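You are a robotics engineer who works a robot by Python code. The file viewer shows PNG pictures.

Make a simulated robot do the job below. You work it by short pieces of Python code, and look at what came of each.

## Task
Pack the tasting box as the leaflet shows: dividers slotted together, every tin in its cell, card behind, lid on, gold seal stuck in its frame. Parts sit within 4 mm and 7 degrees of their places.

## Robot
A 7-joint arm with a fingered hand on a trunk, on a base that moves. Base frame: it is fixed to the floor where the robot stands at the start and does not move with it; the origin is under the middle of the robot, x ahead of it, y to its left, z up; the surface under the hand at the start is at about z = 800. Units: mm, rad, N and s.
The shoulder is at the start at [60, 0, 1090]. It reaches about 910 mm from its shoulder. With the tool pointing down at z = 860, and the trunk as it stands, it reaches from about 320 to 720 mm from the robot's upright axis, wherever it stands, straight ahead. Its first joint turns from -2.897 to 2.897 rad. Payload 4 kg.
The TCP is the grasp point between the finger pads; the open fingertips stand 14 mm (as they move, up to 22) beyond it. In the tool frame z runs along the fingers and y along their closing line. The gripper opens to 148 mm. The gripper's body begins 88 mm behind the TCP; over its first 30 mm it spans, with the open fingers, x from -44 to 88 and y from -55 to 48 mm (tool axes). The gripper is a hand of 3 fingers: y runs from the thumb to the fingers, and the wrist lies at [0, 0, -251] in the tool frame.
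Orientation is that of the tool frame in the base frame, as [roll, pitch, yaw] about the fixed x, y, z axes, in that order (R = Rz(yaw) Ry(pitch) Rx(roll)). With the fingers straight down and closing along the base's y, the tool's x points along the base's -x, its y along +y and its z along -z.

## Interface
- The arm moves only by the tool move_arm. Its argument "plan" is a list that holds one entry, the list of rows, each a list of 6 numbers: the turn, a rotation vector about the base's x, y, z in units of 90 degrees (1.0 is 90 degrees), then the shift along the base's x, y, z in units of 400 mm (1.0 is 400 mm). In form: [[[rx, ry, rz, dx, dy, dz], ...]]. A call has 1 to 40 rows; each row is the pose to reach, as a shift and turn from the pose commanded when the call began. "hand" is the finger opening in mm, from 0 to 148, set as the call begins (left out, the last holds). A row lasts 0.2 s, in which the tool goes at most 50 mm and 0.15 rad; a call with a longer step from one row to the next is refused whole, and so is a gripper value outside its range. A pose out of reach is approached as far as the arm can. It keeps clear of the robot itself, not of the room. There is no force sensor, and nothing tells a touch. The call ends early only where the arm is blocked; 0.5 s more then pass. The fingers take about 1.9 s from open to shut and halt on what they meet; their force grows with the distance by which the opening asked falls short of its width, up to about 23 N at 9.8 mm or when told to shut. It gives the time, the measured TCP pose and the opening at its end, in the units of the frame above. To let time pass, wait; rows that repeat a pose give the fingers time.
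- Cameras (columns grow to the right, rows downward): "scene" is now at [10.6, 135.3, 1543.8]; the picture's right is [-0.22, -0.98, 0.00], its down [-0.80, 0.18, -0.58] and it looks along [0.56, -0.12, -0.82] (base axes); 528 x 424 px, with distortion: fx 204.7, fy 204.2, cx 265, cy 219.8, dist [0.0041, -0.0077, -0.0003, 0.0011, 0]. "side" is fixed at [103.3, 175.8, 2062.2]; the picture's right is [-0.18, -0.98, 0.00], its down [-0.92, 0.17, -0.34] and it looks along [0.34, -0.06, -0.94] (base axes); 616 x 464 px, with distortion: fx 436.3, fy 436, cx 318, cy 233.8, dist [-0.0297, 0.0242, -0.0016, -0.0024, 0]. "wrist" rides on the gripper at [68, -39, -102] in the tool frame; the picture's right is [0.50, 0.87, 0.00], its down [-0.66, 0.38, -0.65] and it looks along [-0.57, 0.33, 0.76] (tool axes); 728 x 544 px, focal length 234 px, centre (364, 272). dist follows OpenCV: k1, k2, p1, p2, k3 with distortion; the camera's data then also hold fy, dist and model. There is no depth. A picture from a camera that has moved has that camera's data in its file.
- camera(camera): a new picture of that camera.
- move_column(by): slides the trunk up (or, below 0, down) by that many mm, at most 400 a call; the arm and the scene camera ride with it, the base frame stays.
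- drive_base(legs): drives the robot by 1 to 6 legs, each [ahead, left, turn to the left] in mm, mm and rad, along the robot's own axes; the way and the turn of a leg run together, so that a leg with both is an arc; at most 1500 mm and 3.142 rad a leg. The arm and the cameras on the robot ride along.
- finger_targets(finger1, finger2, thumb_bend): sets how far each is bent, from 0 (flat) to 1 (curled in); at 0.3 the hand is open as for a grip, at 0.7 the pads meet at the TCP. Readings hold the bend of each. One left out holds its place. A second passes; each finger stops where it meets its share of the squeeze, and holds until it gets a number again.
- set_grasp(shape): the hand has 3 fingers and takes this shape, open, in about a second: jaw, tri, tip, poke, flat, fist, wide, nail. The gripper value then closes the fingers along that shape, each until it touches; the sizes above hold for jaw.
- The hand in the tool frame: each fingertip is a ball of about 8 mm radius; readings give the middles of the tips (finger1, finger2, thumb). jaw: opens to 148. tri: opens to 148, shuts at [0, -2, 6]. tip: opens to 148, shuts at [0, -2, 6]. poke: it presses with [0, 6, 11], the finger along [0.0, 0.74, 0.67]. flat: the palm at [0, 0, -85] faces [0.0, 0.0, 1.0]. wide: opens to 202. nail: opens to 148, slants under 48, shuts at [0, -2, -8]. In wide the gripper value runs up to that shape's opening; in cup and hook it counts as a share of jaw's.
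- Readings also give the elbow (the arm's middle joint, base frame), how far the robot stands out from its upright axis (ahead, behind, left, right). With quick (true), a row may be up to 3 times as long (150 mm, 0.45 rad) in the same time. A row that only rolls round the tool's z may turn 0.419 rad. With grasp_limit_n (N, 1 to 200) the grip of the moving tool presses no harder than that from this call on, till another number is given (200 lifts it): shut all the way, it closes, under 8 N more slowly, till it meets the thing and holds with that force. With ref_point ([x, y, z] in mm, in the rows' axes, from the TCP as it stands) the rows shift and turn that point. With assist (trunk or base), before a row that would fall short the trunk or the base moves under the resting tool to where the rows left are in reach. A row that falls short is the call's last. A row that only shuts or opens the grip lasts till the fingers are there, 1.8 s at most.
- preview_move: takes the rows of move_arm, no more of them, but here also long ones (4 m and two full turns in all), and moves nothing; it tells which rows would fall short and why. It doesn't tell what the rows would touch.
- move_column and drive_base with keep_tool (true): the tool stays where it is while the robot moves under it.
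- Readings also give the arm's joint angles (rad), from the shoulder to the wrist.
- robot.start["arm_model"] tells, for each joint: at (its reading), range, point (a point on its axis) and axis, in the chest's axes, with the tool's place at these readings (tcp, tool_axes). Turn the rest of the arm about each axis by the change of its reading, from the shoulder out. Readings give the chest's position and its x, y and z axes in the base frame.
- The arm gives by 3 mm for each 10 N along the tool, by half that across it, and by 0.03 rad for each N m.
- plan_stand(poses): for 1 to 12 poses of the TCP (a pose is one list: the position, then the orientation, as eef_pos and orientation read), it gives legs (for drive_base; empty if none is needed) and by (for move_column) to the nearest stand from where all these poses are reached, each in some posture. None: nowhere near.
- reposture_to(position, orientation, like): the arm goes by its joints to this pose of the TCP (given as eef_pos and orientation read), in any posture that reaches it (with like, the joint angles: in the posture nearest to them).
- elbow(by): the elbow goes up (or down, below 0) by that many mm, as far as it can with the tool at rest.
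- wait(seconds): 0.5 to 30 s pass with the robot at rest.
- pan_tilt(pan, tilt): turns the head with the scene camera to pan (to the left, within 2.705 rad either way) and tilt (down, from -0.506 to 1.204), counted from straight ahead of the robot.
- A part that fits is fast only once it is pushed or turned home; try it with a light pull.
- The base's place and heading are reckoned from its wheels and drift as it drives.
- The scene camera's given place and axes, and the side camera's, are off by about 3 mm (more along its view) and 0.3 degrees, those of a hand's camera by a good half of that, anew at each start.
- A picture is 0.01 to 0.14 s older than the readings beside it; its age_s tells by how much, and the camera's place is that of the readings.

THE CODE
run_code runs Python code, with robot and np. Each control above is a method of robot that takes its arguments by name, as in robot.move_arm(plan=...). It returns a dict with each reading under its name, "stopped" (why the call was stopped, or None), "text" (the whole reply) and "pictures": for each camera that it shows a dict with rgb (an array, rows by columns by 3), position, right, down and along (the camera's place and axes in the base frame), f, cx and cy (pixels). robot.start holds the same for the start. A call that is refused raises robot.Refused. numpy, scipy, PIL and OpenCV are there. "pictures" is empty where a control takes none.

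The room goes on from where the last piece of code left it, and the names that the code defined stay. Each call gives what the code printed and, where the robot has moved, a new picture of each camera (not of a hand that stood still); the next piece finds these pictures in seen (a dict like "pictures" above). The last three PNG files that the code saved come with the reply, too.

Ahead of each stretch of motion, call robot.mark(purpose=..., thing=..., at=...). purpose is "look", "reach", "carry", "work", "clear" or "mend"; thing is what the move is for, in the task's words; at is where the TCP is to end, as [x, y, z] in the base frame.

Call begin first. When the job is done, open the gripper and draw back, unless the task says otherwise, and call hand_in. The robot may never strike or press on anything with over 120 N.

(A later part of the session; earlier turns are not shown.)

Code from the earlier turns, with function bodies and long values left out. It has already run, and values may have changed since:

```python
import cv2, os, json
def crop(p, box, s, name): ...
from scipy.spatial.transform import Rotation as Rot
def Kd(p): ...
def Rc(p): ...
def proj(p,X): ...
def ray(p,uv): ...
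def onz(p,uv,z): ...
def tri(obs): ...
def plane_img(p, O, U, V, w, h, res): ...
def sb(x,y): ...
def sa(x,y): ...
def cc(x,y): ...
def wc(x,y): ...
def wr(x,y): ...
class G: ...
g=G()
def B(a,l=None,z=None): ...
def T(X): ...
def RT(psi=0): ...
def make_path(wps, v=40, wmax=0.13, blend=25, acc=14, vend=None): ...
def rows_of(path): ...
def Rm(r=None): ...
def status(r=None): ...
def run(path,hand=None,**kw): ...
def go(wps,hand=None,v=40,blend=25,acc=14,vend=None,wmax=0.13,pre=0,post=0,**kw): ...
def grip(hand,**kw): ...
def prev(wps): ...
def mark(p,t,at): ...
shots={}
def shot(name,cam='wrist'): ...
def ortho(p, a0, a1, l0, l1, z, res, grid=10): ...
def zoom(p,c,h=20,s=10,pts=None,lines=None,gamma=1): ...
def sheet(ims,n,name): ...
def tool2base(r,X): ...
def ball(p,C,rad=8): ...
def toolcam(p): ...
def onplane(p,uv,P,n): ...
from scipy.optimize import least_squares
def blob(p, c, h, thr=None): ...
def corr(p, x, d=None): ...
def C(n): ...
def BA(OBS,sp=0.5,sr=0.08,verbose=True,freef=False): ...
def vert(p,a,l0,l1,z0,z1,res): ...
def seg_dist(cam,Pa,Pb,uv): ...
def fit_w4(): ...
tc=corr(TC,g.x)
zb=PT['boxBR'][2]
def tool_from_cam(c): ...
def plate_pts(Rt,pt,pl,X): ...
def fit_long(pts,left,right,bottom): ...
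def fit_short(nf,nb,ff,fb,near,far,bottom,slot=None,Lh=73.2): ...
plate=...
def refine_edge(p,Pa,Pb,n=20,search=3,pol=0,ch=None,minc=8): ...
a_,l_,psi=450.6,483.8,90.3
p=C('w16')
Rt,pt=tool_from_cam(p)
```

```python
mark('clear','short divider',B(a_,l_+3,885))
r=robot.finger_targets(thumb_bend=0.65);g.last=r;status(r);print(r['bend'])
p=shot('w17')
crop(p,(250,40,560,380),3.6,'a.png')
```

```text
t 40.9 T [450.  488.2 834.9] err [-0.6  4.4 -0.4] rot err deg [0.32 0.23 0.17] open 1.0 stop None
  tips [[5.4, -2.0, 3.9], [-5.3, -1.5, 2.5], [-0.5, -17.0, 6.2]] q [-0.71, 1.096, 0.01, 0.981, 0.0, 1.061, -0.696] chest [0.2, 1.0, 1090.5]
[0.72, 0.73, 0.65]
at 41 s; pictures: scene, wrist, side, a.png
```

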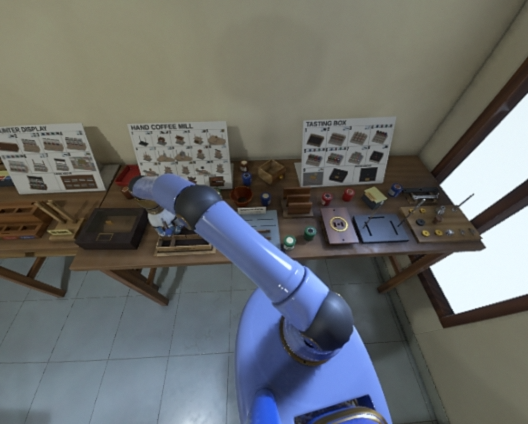

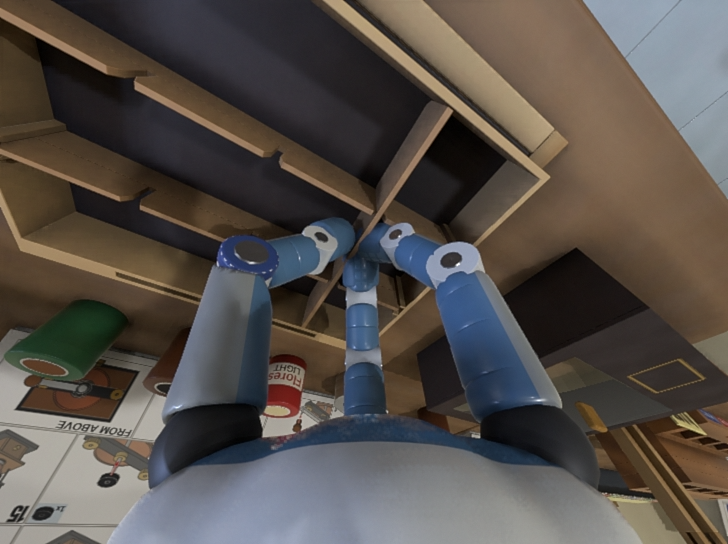

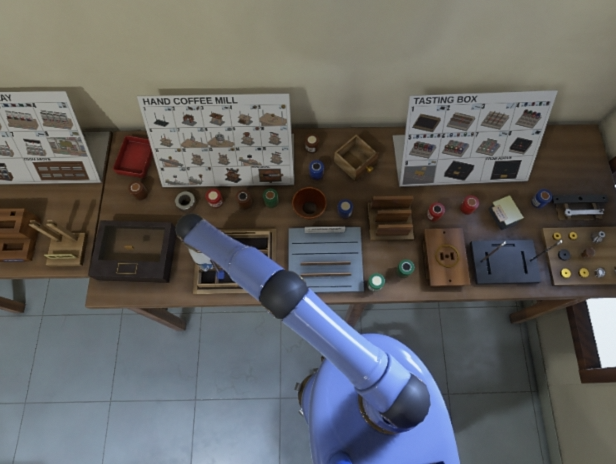

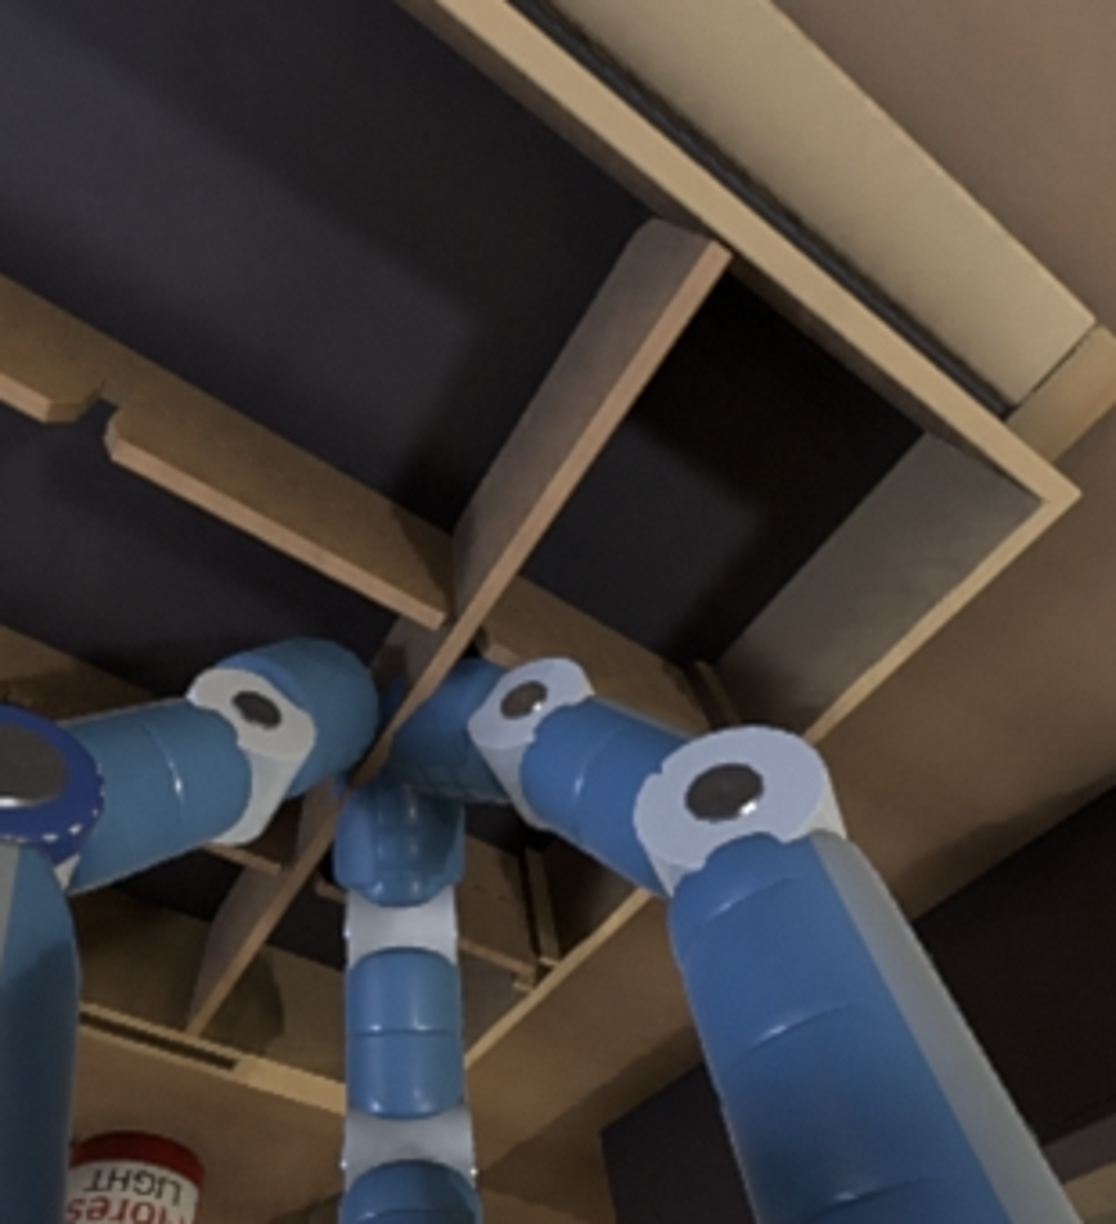

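```python
mark('clear','short divider',B(a_,l_,880))
run([(B(a_,l_,836.5),RT(psi)),(B(a_,l_,839),RT(psi)),(B(a_,l_,845),RT(psi)),(B(a_,l_,857),RT(psi))],hand=11)
p=shot('w18')
crop(p,(150,0,600,380),3,'a.png')
```

```text
t 42.2 T [450.6 483.8 856.3] err [ 0.   0.  -0.7] rot err deg [ 0.09  0.17 -0.  ] open 9.3 stop None
  tips [[7.6, 3.1, 4.5], [-7.5, 3.3, 4.0], [-0.3, -13.3, 6.7]] q [-0.709, 1.051, 0.009, 1.0, -0.005, 1.089, -0.695] chest [0.9, 1.8, 1090.7]
at 42 s; pictures: scene, wrist, side, a.png
```

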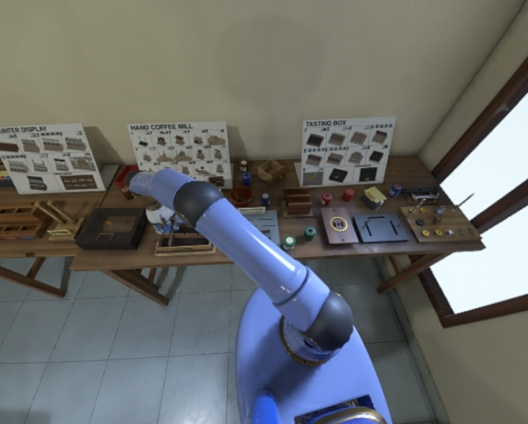

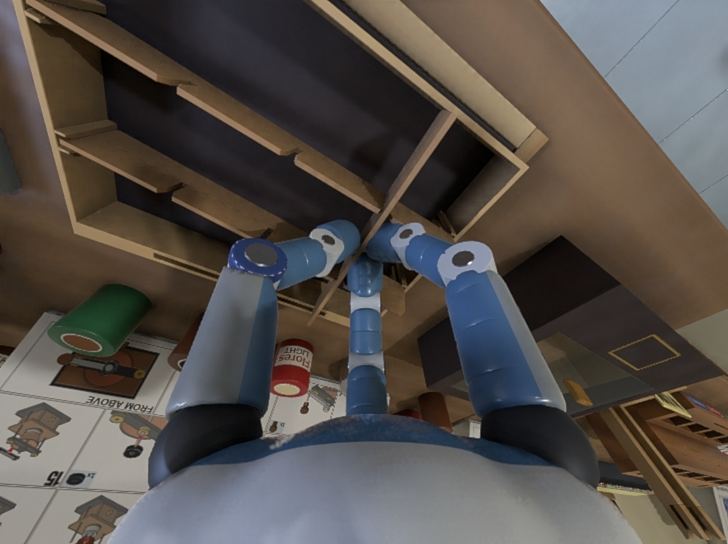

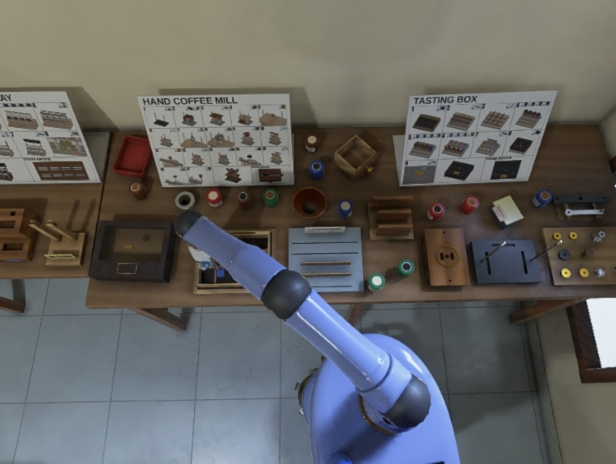

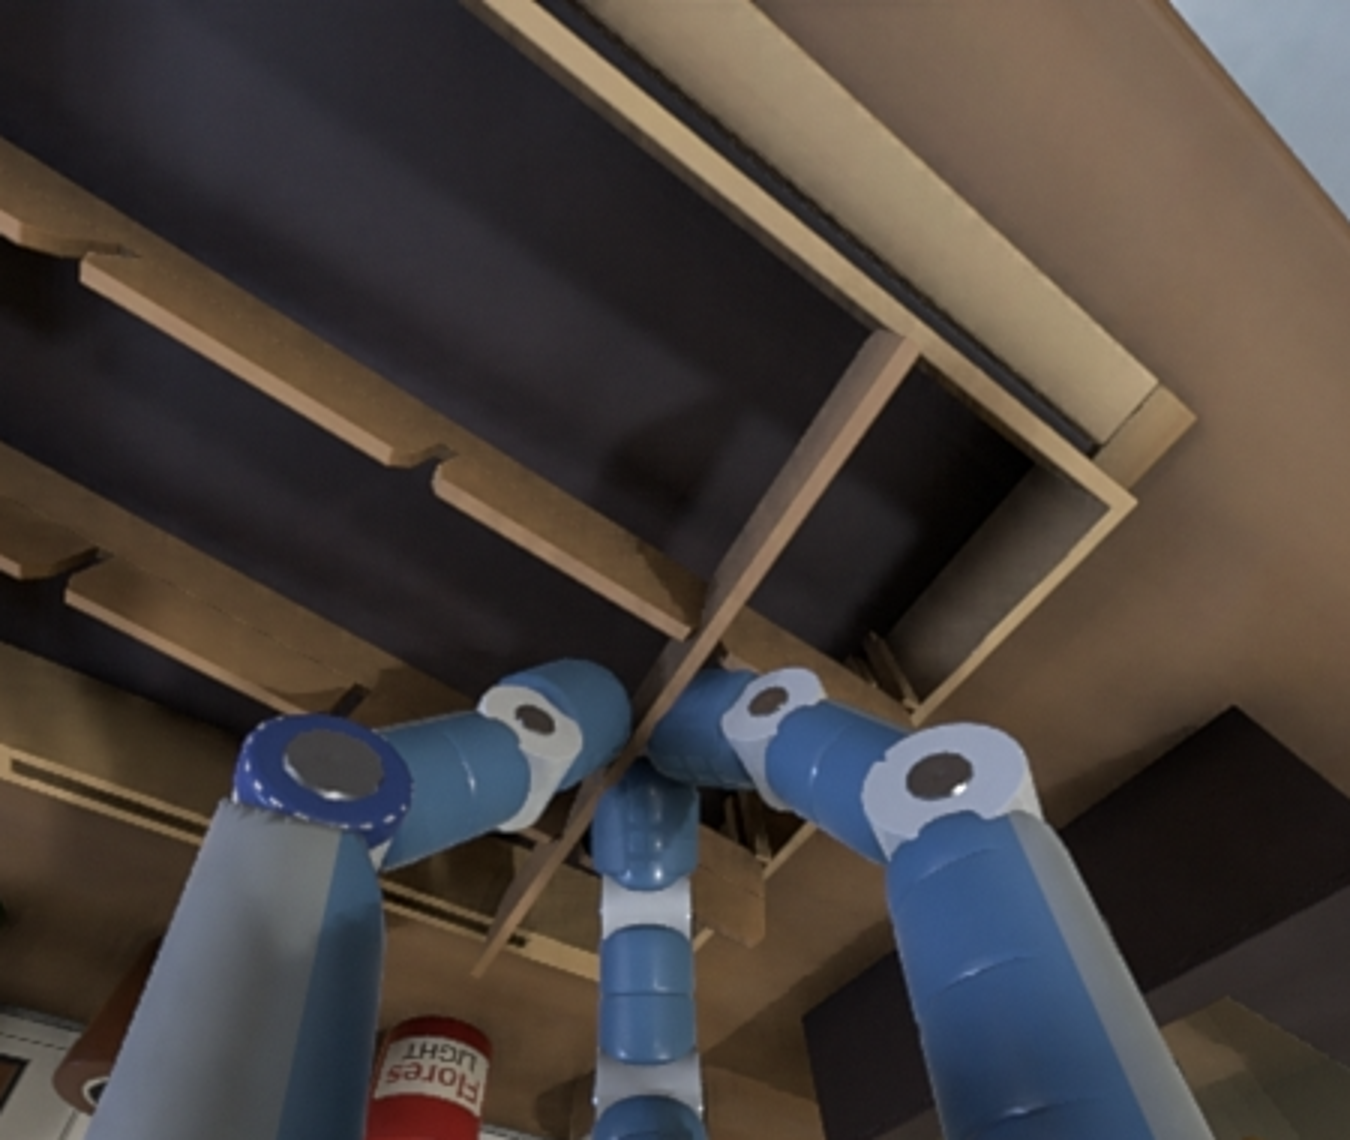

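```python
p=C('w18')
sheet([zoom(p,(450,235),30,10,gamma=0.7),zoom(p,(398,295),30,10,gamma=0.7),zoom(p,(75,140),40,7,gamma=0.7),zoom(p,(60,25),40,7,gamma=0.7)],2,'a.png')
ortho(p,365,545,315,550,zb,0.17).save('b.png')
sheet([vert(p,424.6,320,550,795,875,0.17),vert(p,474.6,320,550,795,875,0.17)],1,'c.png')
```

```text
at 42 s; pictures: a.png, b.png, c.png
```

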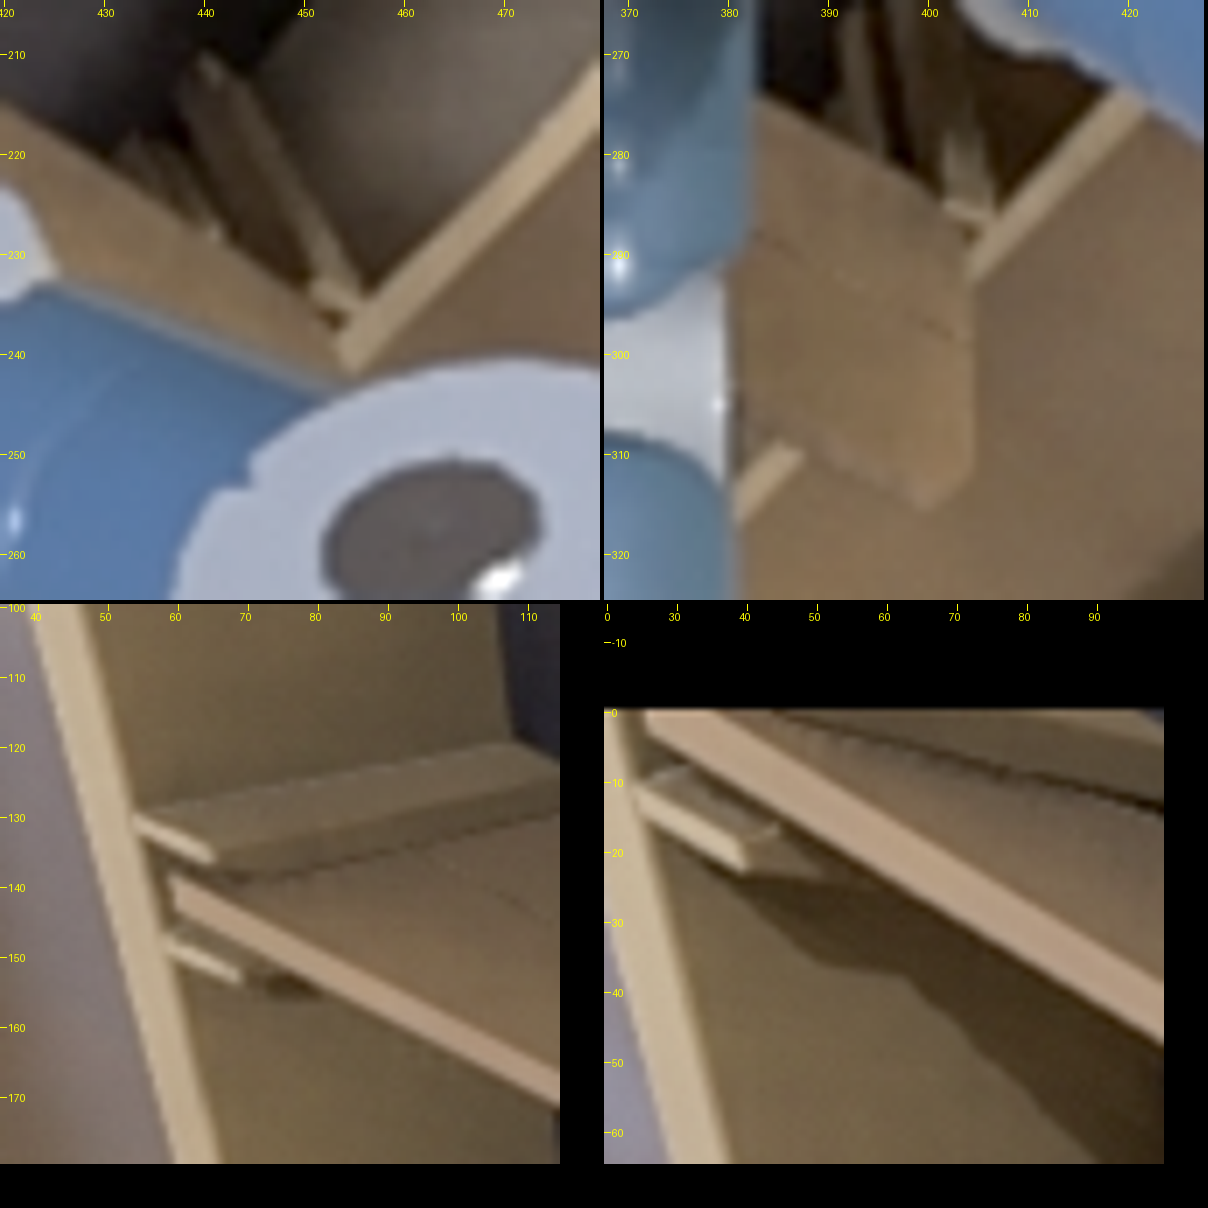

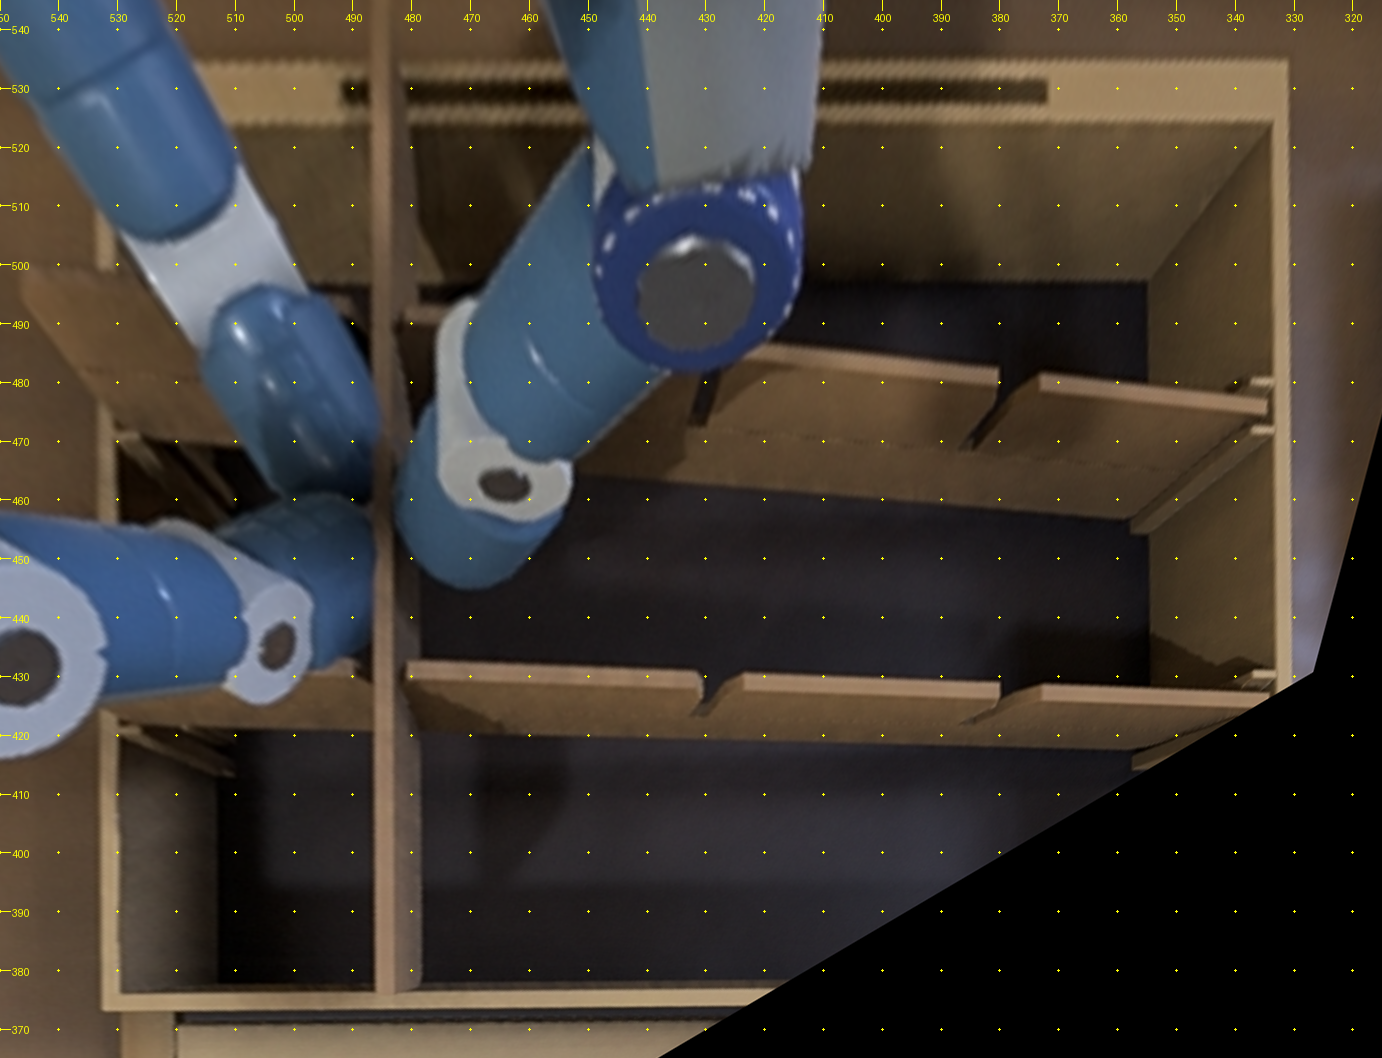

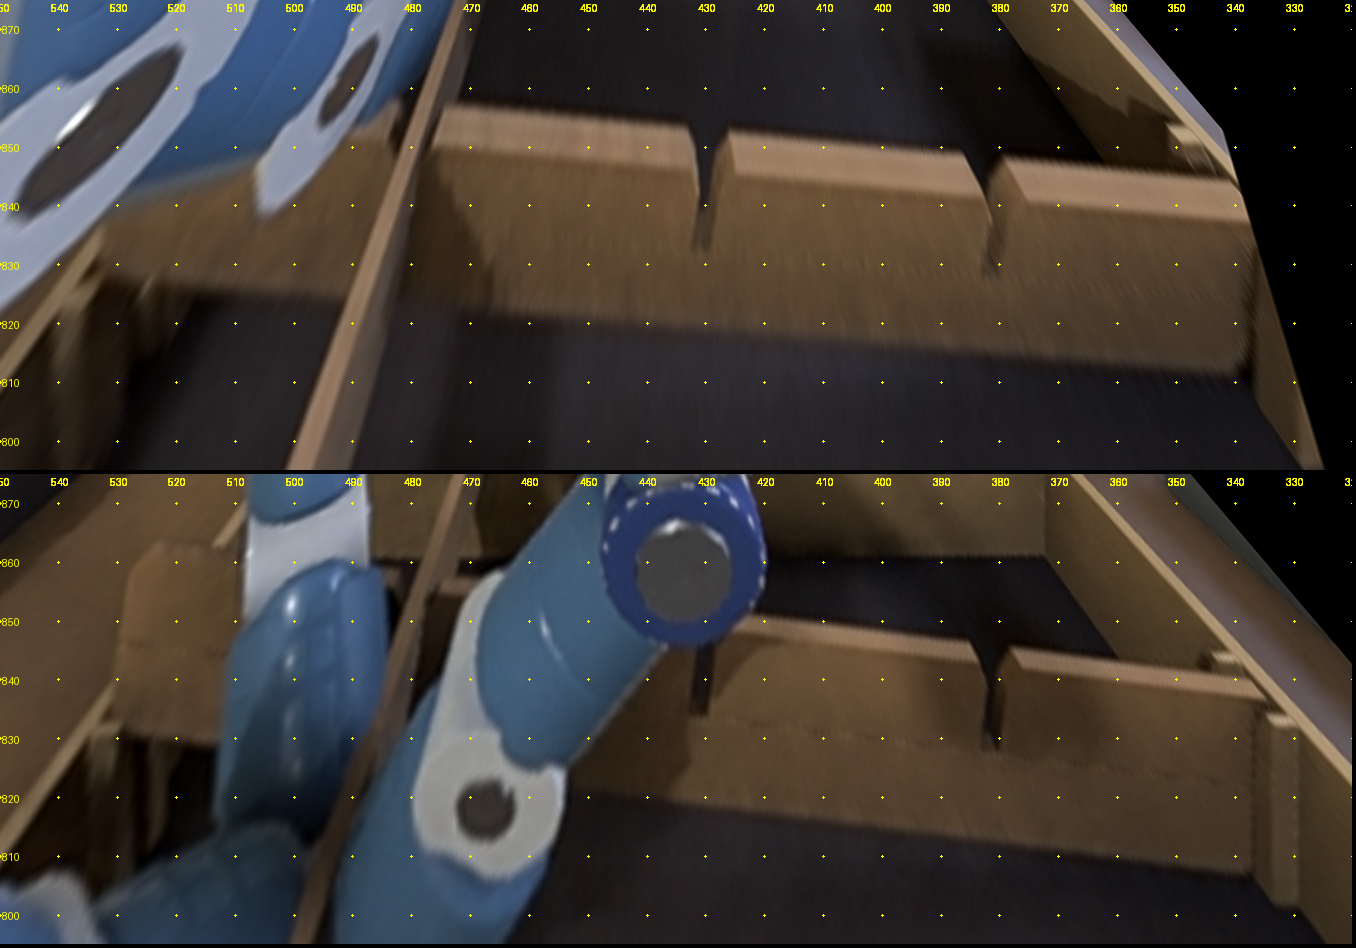

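```python
mark('mend','short divider',B(a_,l_,836))
go([(B(a_,l_,836),RT(psi))],v=6,acc=3)
p=shot('w19');p=C('w19')
ortho(p,365,545,315,550,zb,0.17).save('b.png')
sheet([vert(p,424.6,320,550,795,875,0.17),vert(p,474.6,320,550,795,875,0.17)],1,'c.png')
```

```text
t 43.7 T [449.7 486.1 836.7] err [-0.9  2.3  0.7] rot err deg [ 0.21  0.06 -0.  ] open 8.7 stop None
  tips [[8.2, 1.1, 3.6], [-8.4, 1.5, 3.9], [-0.4, -13.4, 5.4]] q [-0.71, 1.089, 0.01, 0.991, -0.007, 1.061, -0.693] chest [0.8, 1.9, 1090.8]
at 44 s; pictures: scene, wrist, side, b.png, c.png
```

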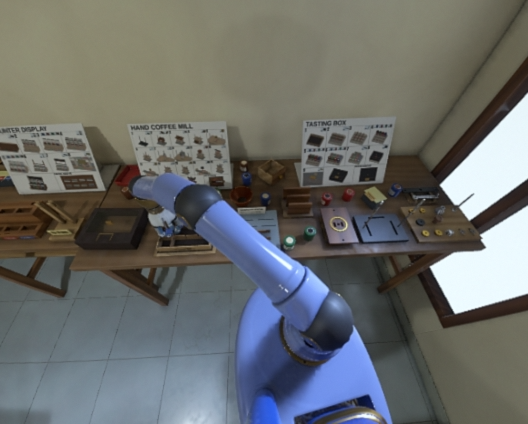

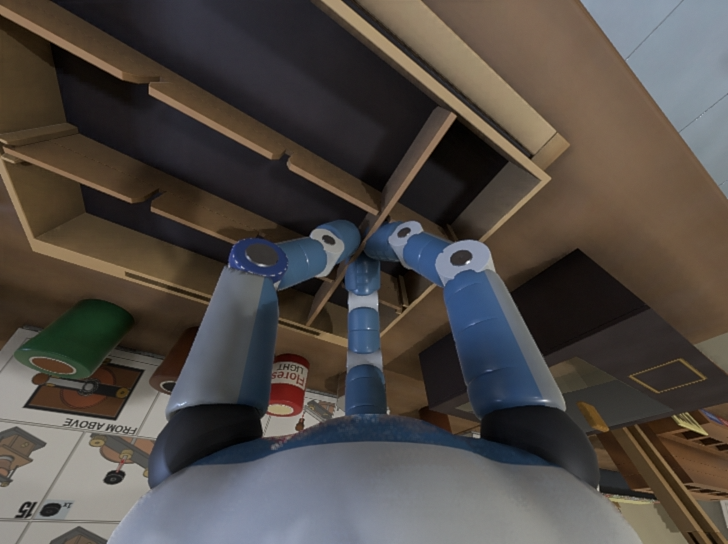

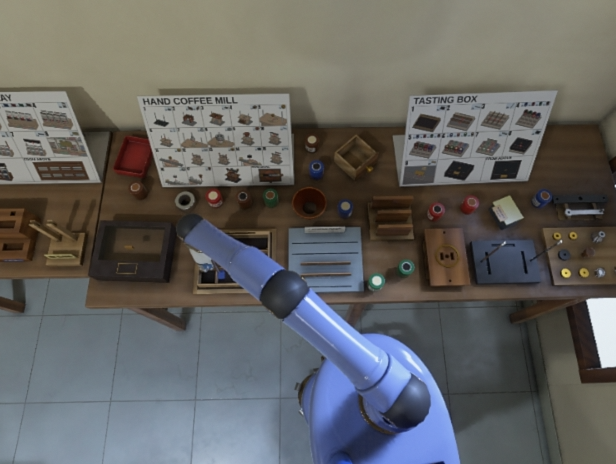

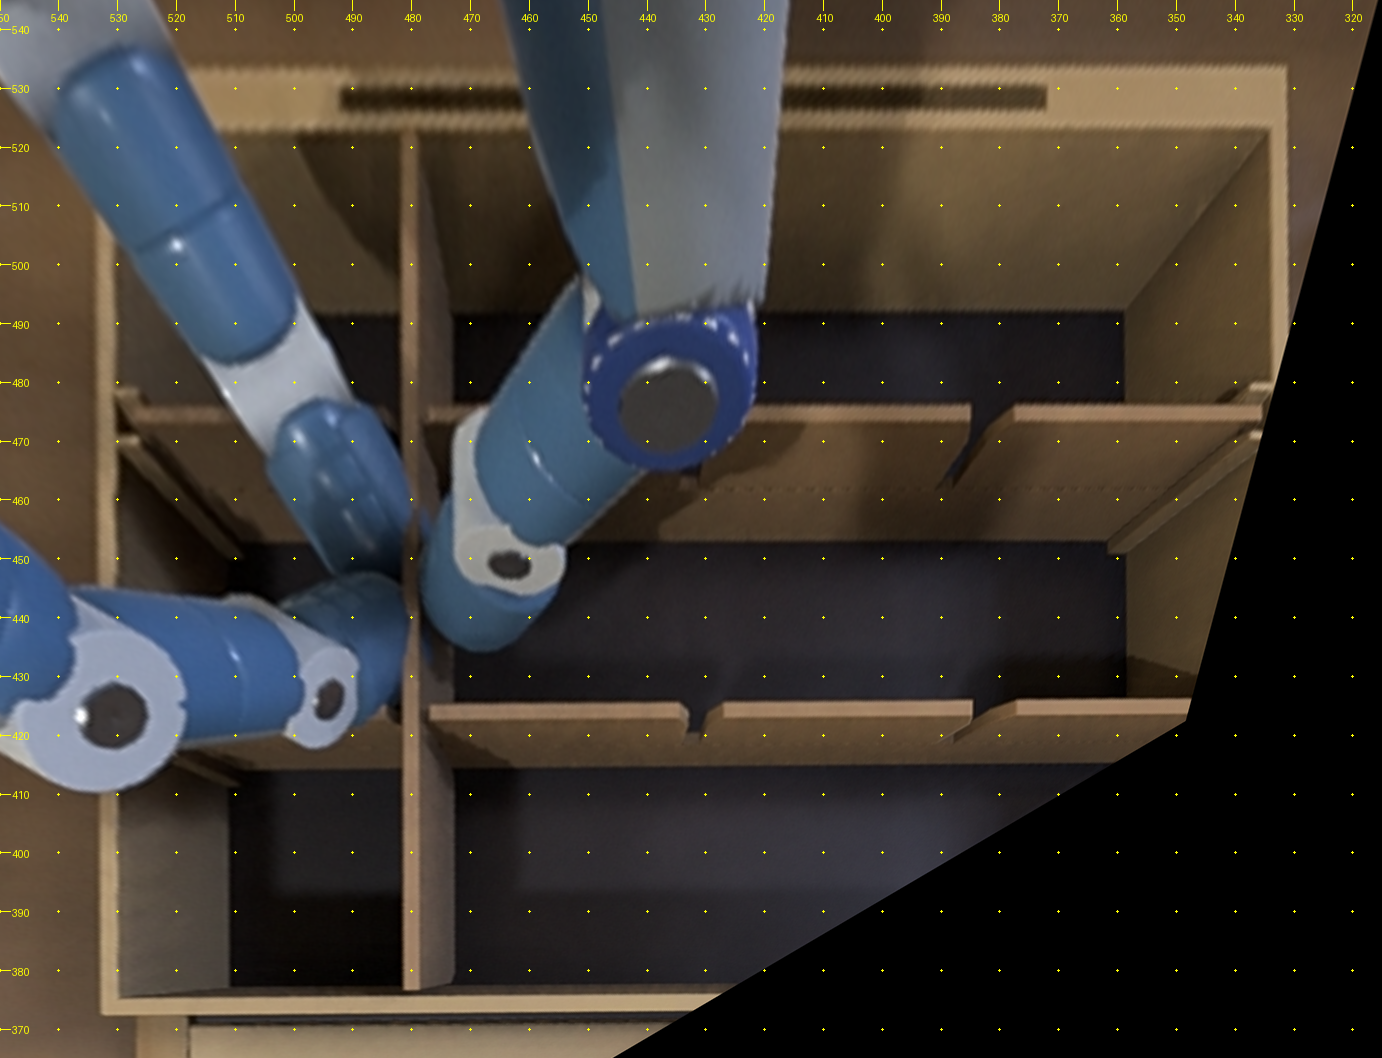

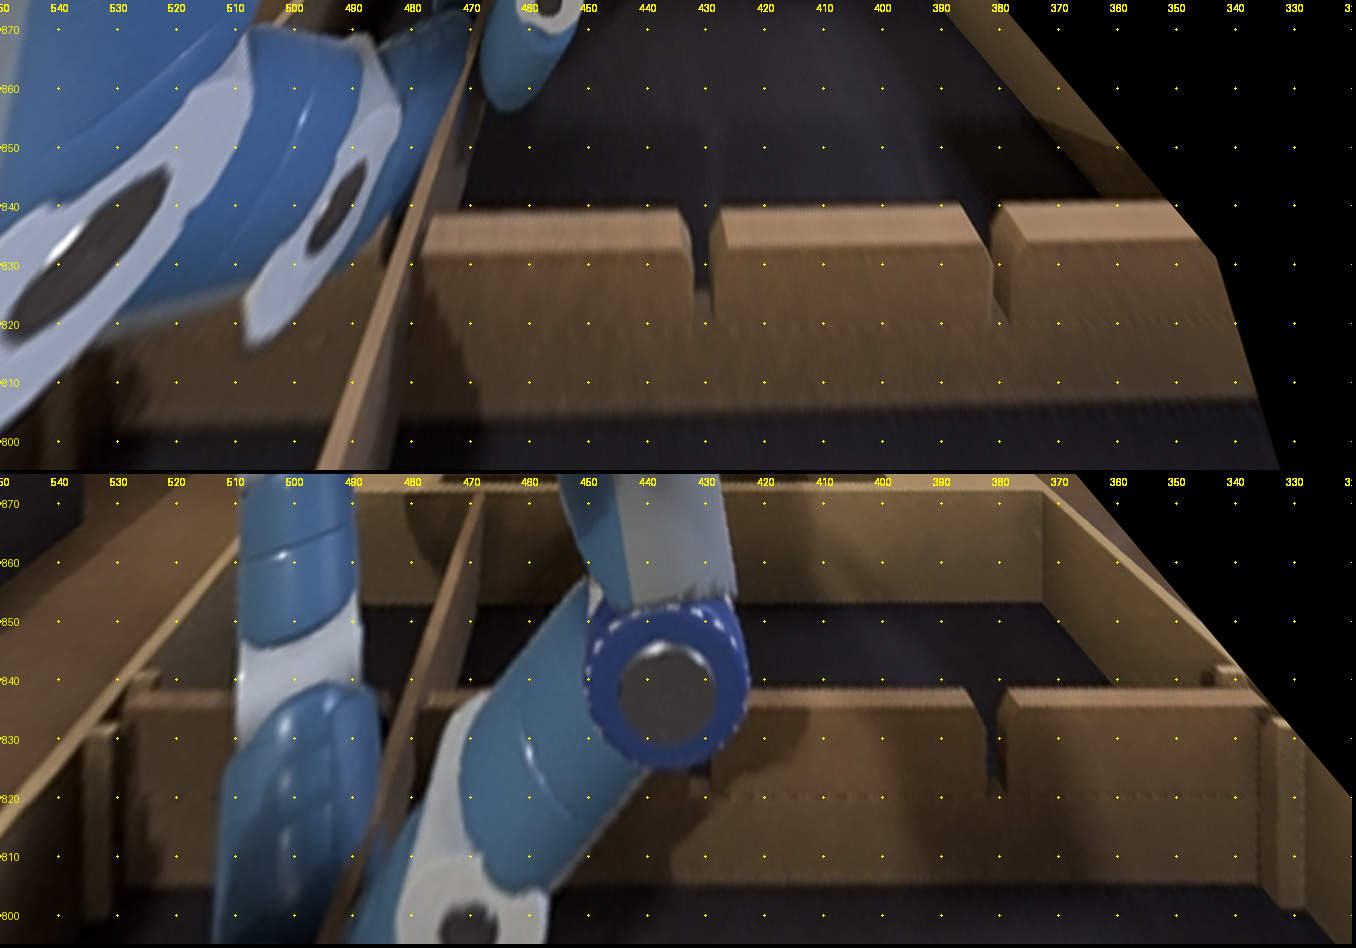

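```python
r=grip(18);print(r['bend'])
p=shot('w20')
crop(p,(250,140,520,340),5,'a.png')
```

```text
t 44.8 T [450.2 485.7 836.3] err [-0.4  1.9  0.3] rot err deg [ 0.2   0.17 -0.  ] open 15.6 stop None
  tips [[8.4, 2.2, 2.6], [-9.8, 2.2, 2.3], [0.0, -17.4, 6.1]] q [-0.709, 1.089, 0.012, 0.991, -0.005, 1.059, -0.693] chest [0.9, 1.9, 1090.7]
[0.71, 0.7, 0.65]
at 45 s; pictures: scene, wrist, side, a.png
```

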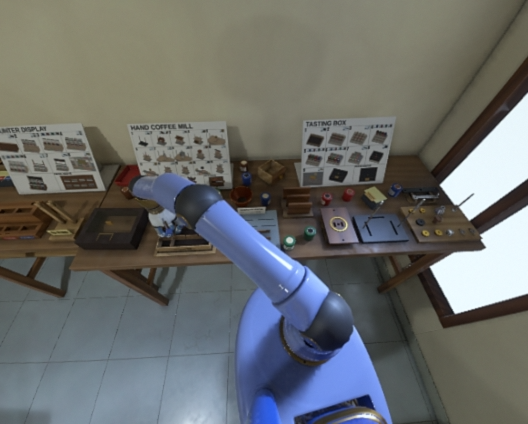

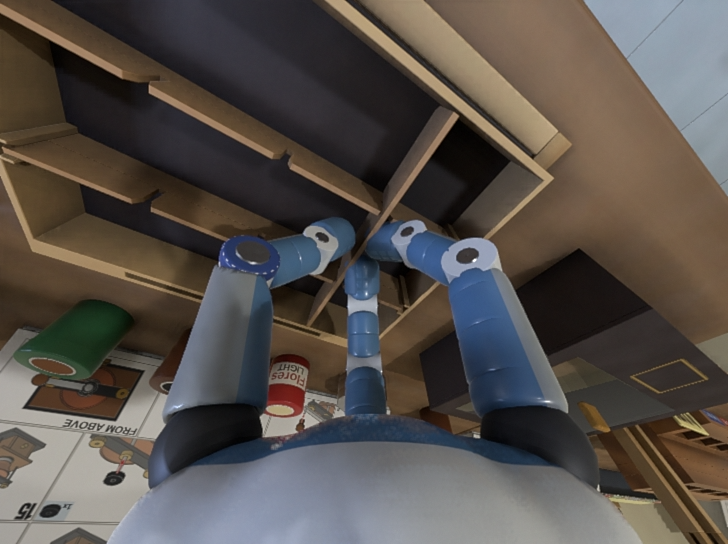

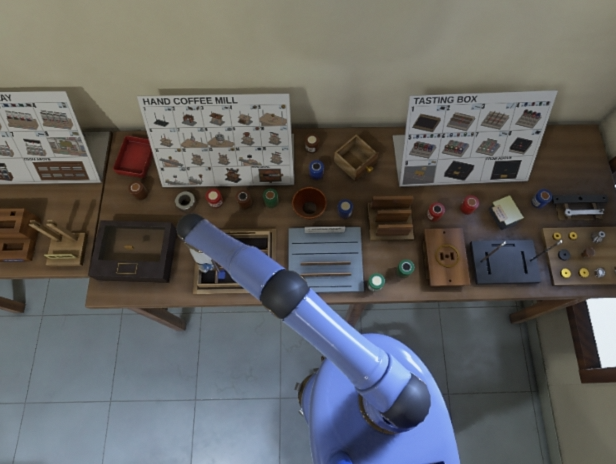

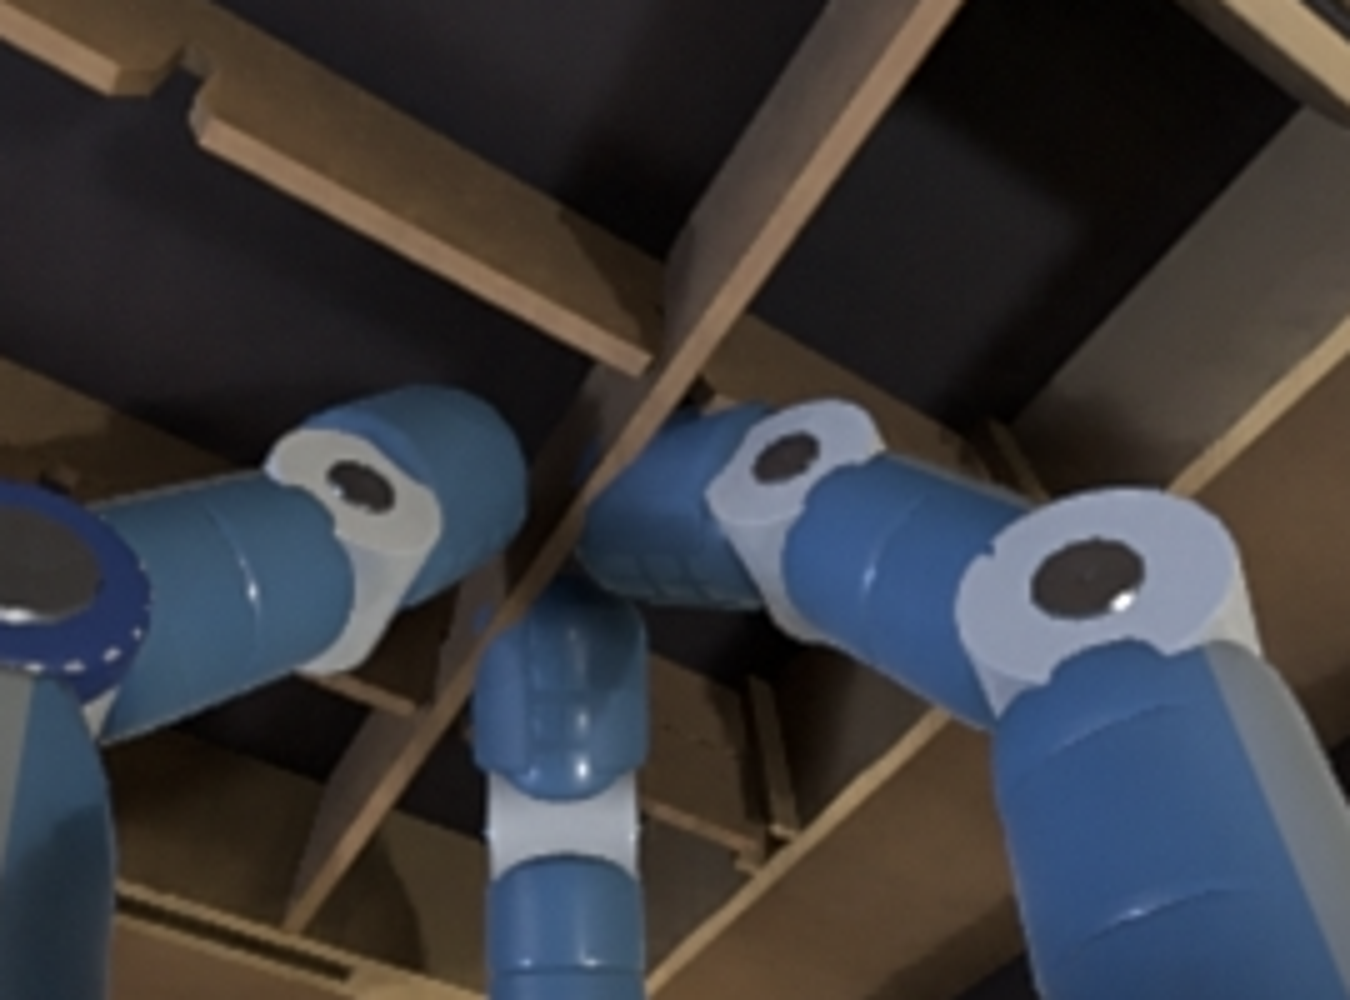

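```python
mark('mend','short divider',B(a_,l_+4,850))
r=robot.finger_targets(finger1=0.708,finger2=0.708,thumb_bend=0.63);g.last=r;status(r);print(r['bend'])
run([(B(a_,l_+2.5,836),RT(psi)),(B(a_,l_+4.5,836.5),RT(psi)),(B(a_,l_+4.5,839),RT(psi)),(B(a_,l_+4.5,844),RT(psi))])
p=shot('w21');p=C('w21')
crop(p,(250,140,520,340),5,'a.png')
ortho(p,365,545,315,550,zb,0.17).save('b.png')
```

```text
t 46.1 T [451.2 485.1 836.3] err [0.6 1.3 0.3] rot err deg [ 0.09  0.17 -0.  ] open 9.6 stop None
  tips [[7.5, 3.6, 4.4], [-6.0, 2.9, 4.0], [0.4, -20.8, 6.8]] q [-0.709, 1.093, 0.01, 0.988, -0.007, 1.061, -0.693] chest [1.1, 1.9, 1090.7]
[0.7, 0.71, 0.63]
t 47.3 T [451.8 488.  843.5] err [ 1.2 -0.3 -0.5] rot err deg [-0.02  0.17 -0.  ] open 11.2 stop None
  tips [[6.6, 5.4, 5.9], [-6.9, 3.9, 6.0], [0.4, -20.8, 6.8]] q [-0.712, 1.091, 0.01, 0.967, -0.009, 1.087, -0.688] chest [0.8, 1.5, 1090.7]
at 47 s; pictures: scene, wrist, side, a.png, b.png
```

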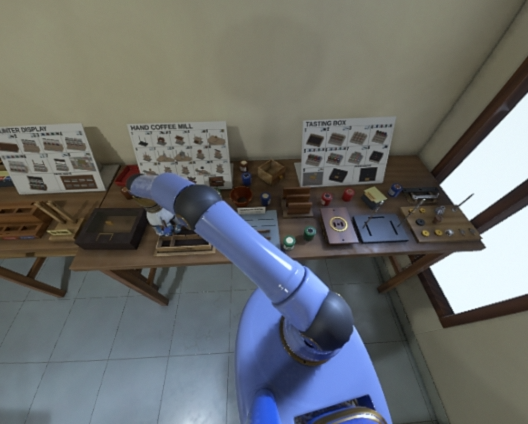

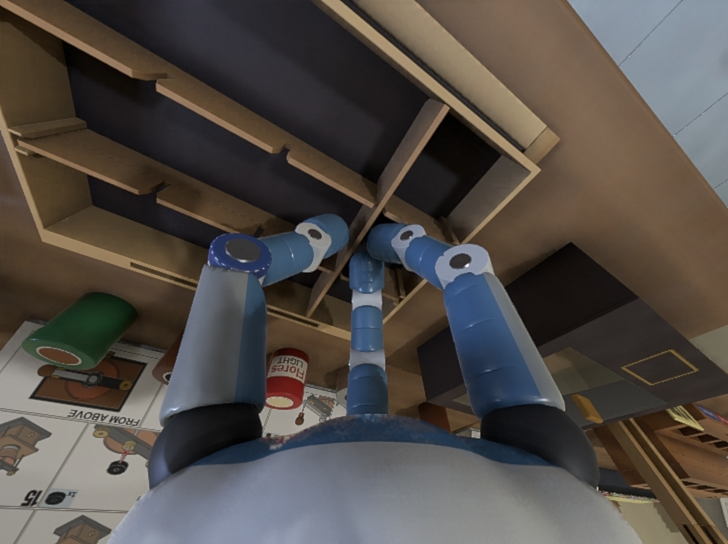

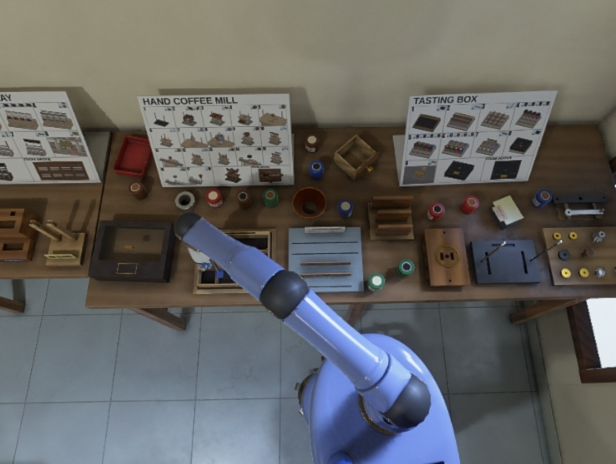

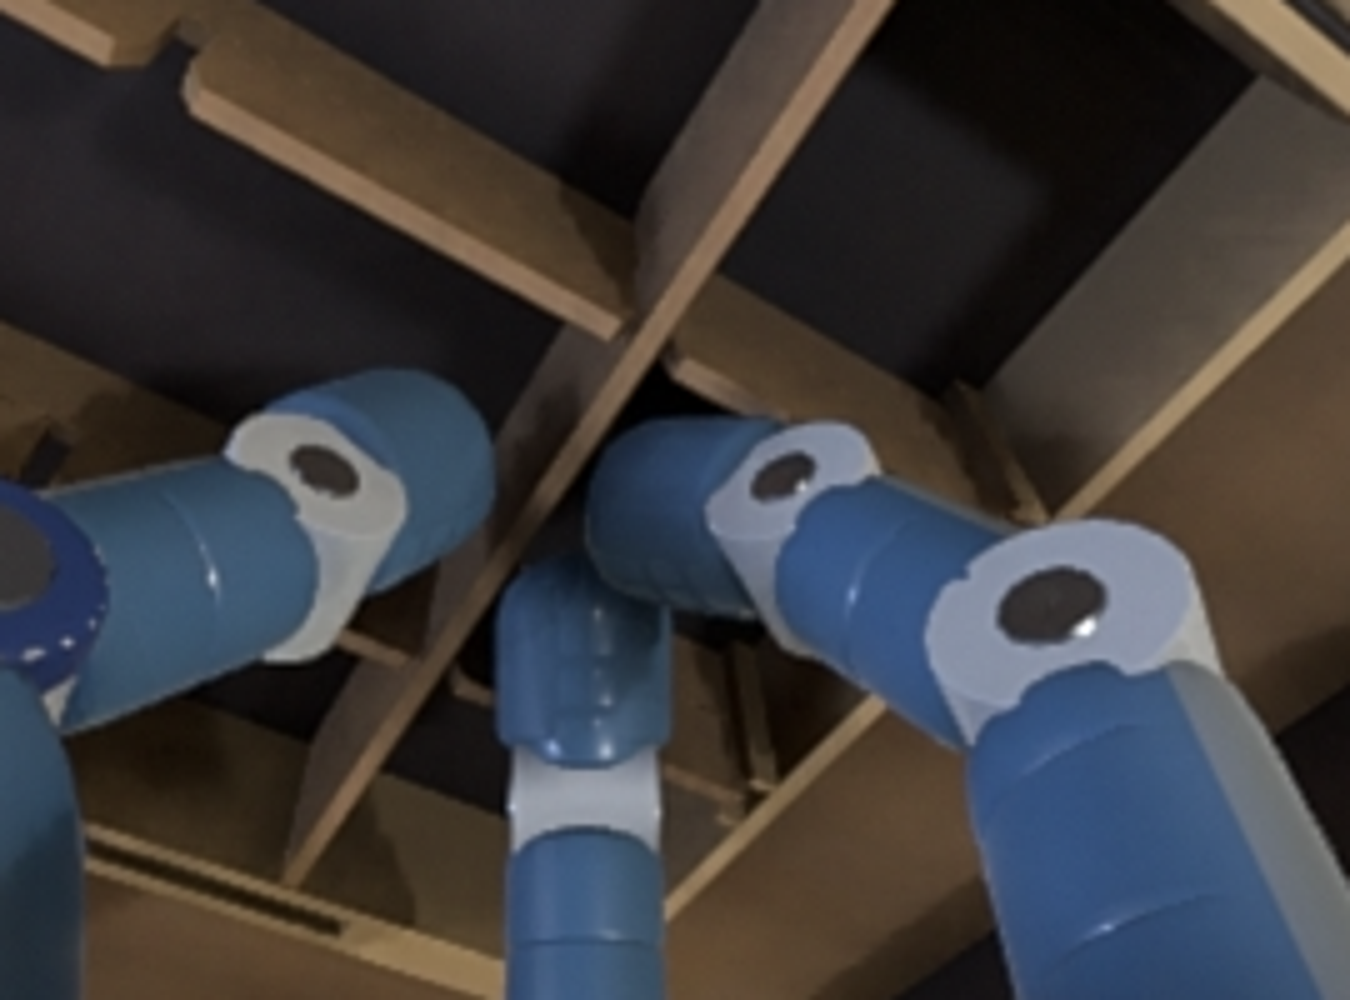

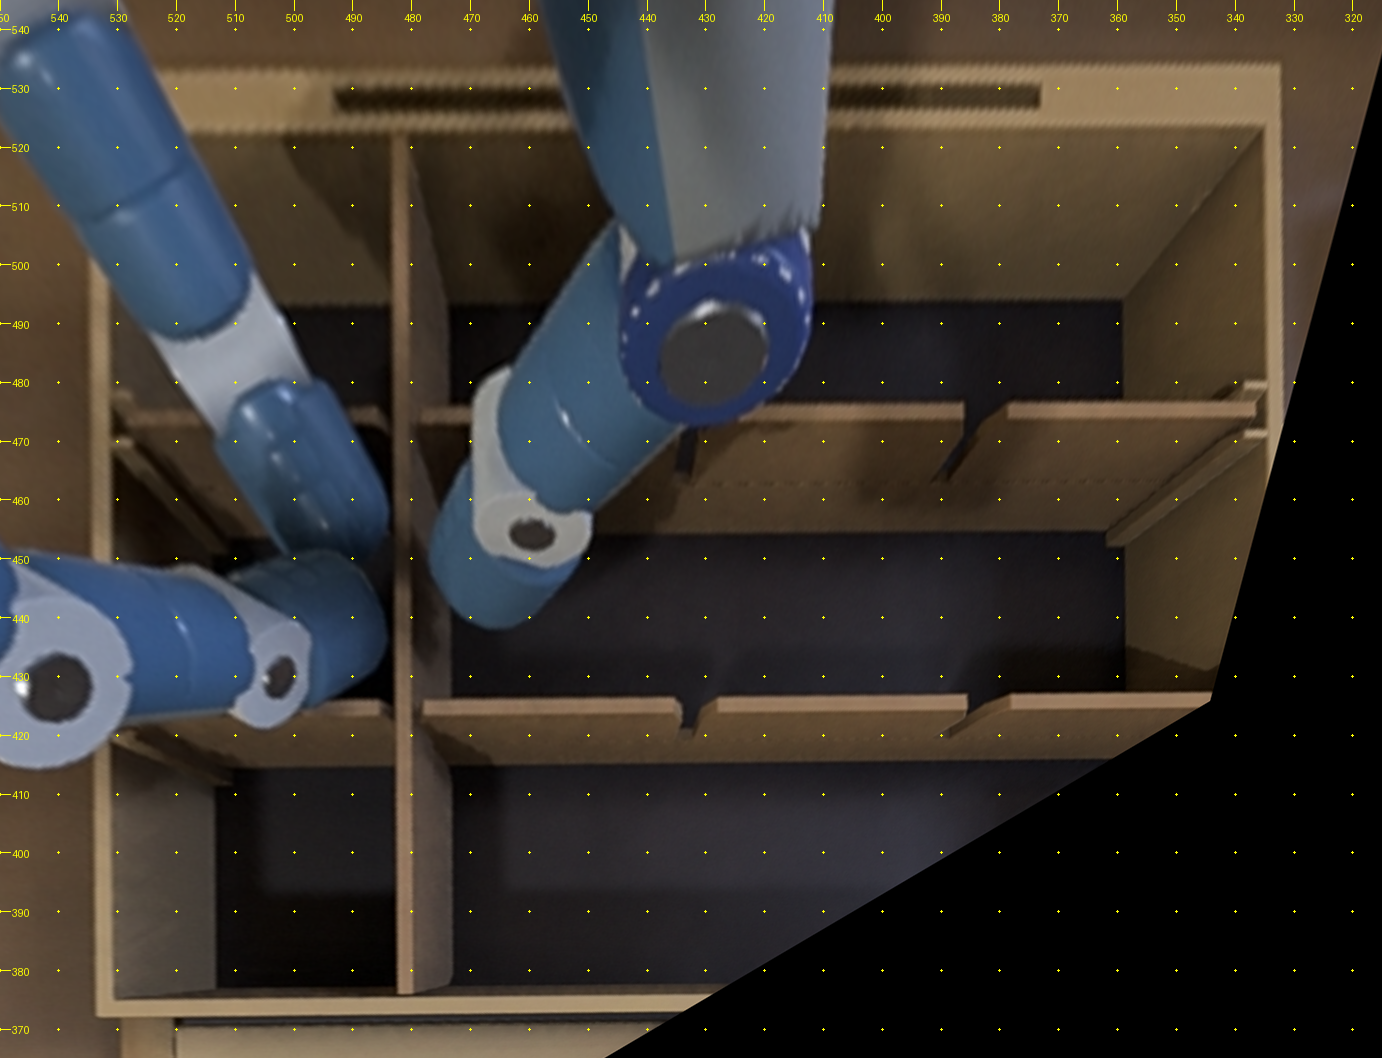

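```python
ga,gl=403.8,163.3
mark('reach','short divider',B(ga,gl,837))
go([(B(a_,l_+4,885),RT(psi)),(B(410,200,895),RT(6)),(B(ga,gl,880),RT(0.3)),(B(ga,gl,852),RT(0.3))],hand=16,v=40,blend=22,vend=6)
p=shot('w22');p=C('w22')
Rt,pt=tool_from_cam(p);print(T(pt))
ortho(p,380,450,70,260,835,0.14).save('b.png')
```

```text
t 51.5 T [406.2 163.  851.4] err [ 2.4 -0.3 -0.6] rot err deg [ 0.17 -0.03  0.04] open 15.2 stop None
  tips [[14.0, 7.9, 6.8], [-12.9, 8.5, 5.3], [-0.3, -16.0, 6.3]] q [-0.574, 0.522, -0.379, 2.15, 0.374, 0.531, 0.077] chest [0.3, 0.8, 1089.2]
[404.  162.5 851.3]
at 52 s; pictures: scene, wrist, side, b.png
```

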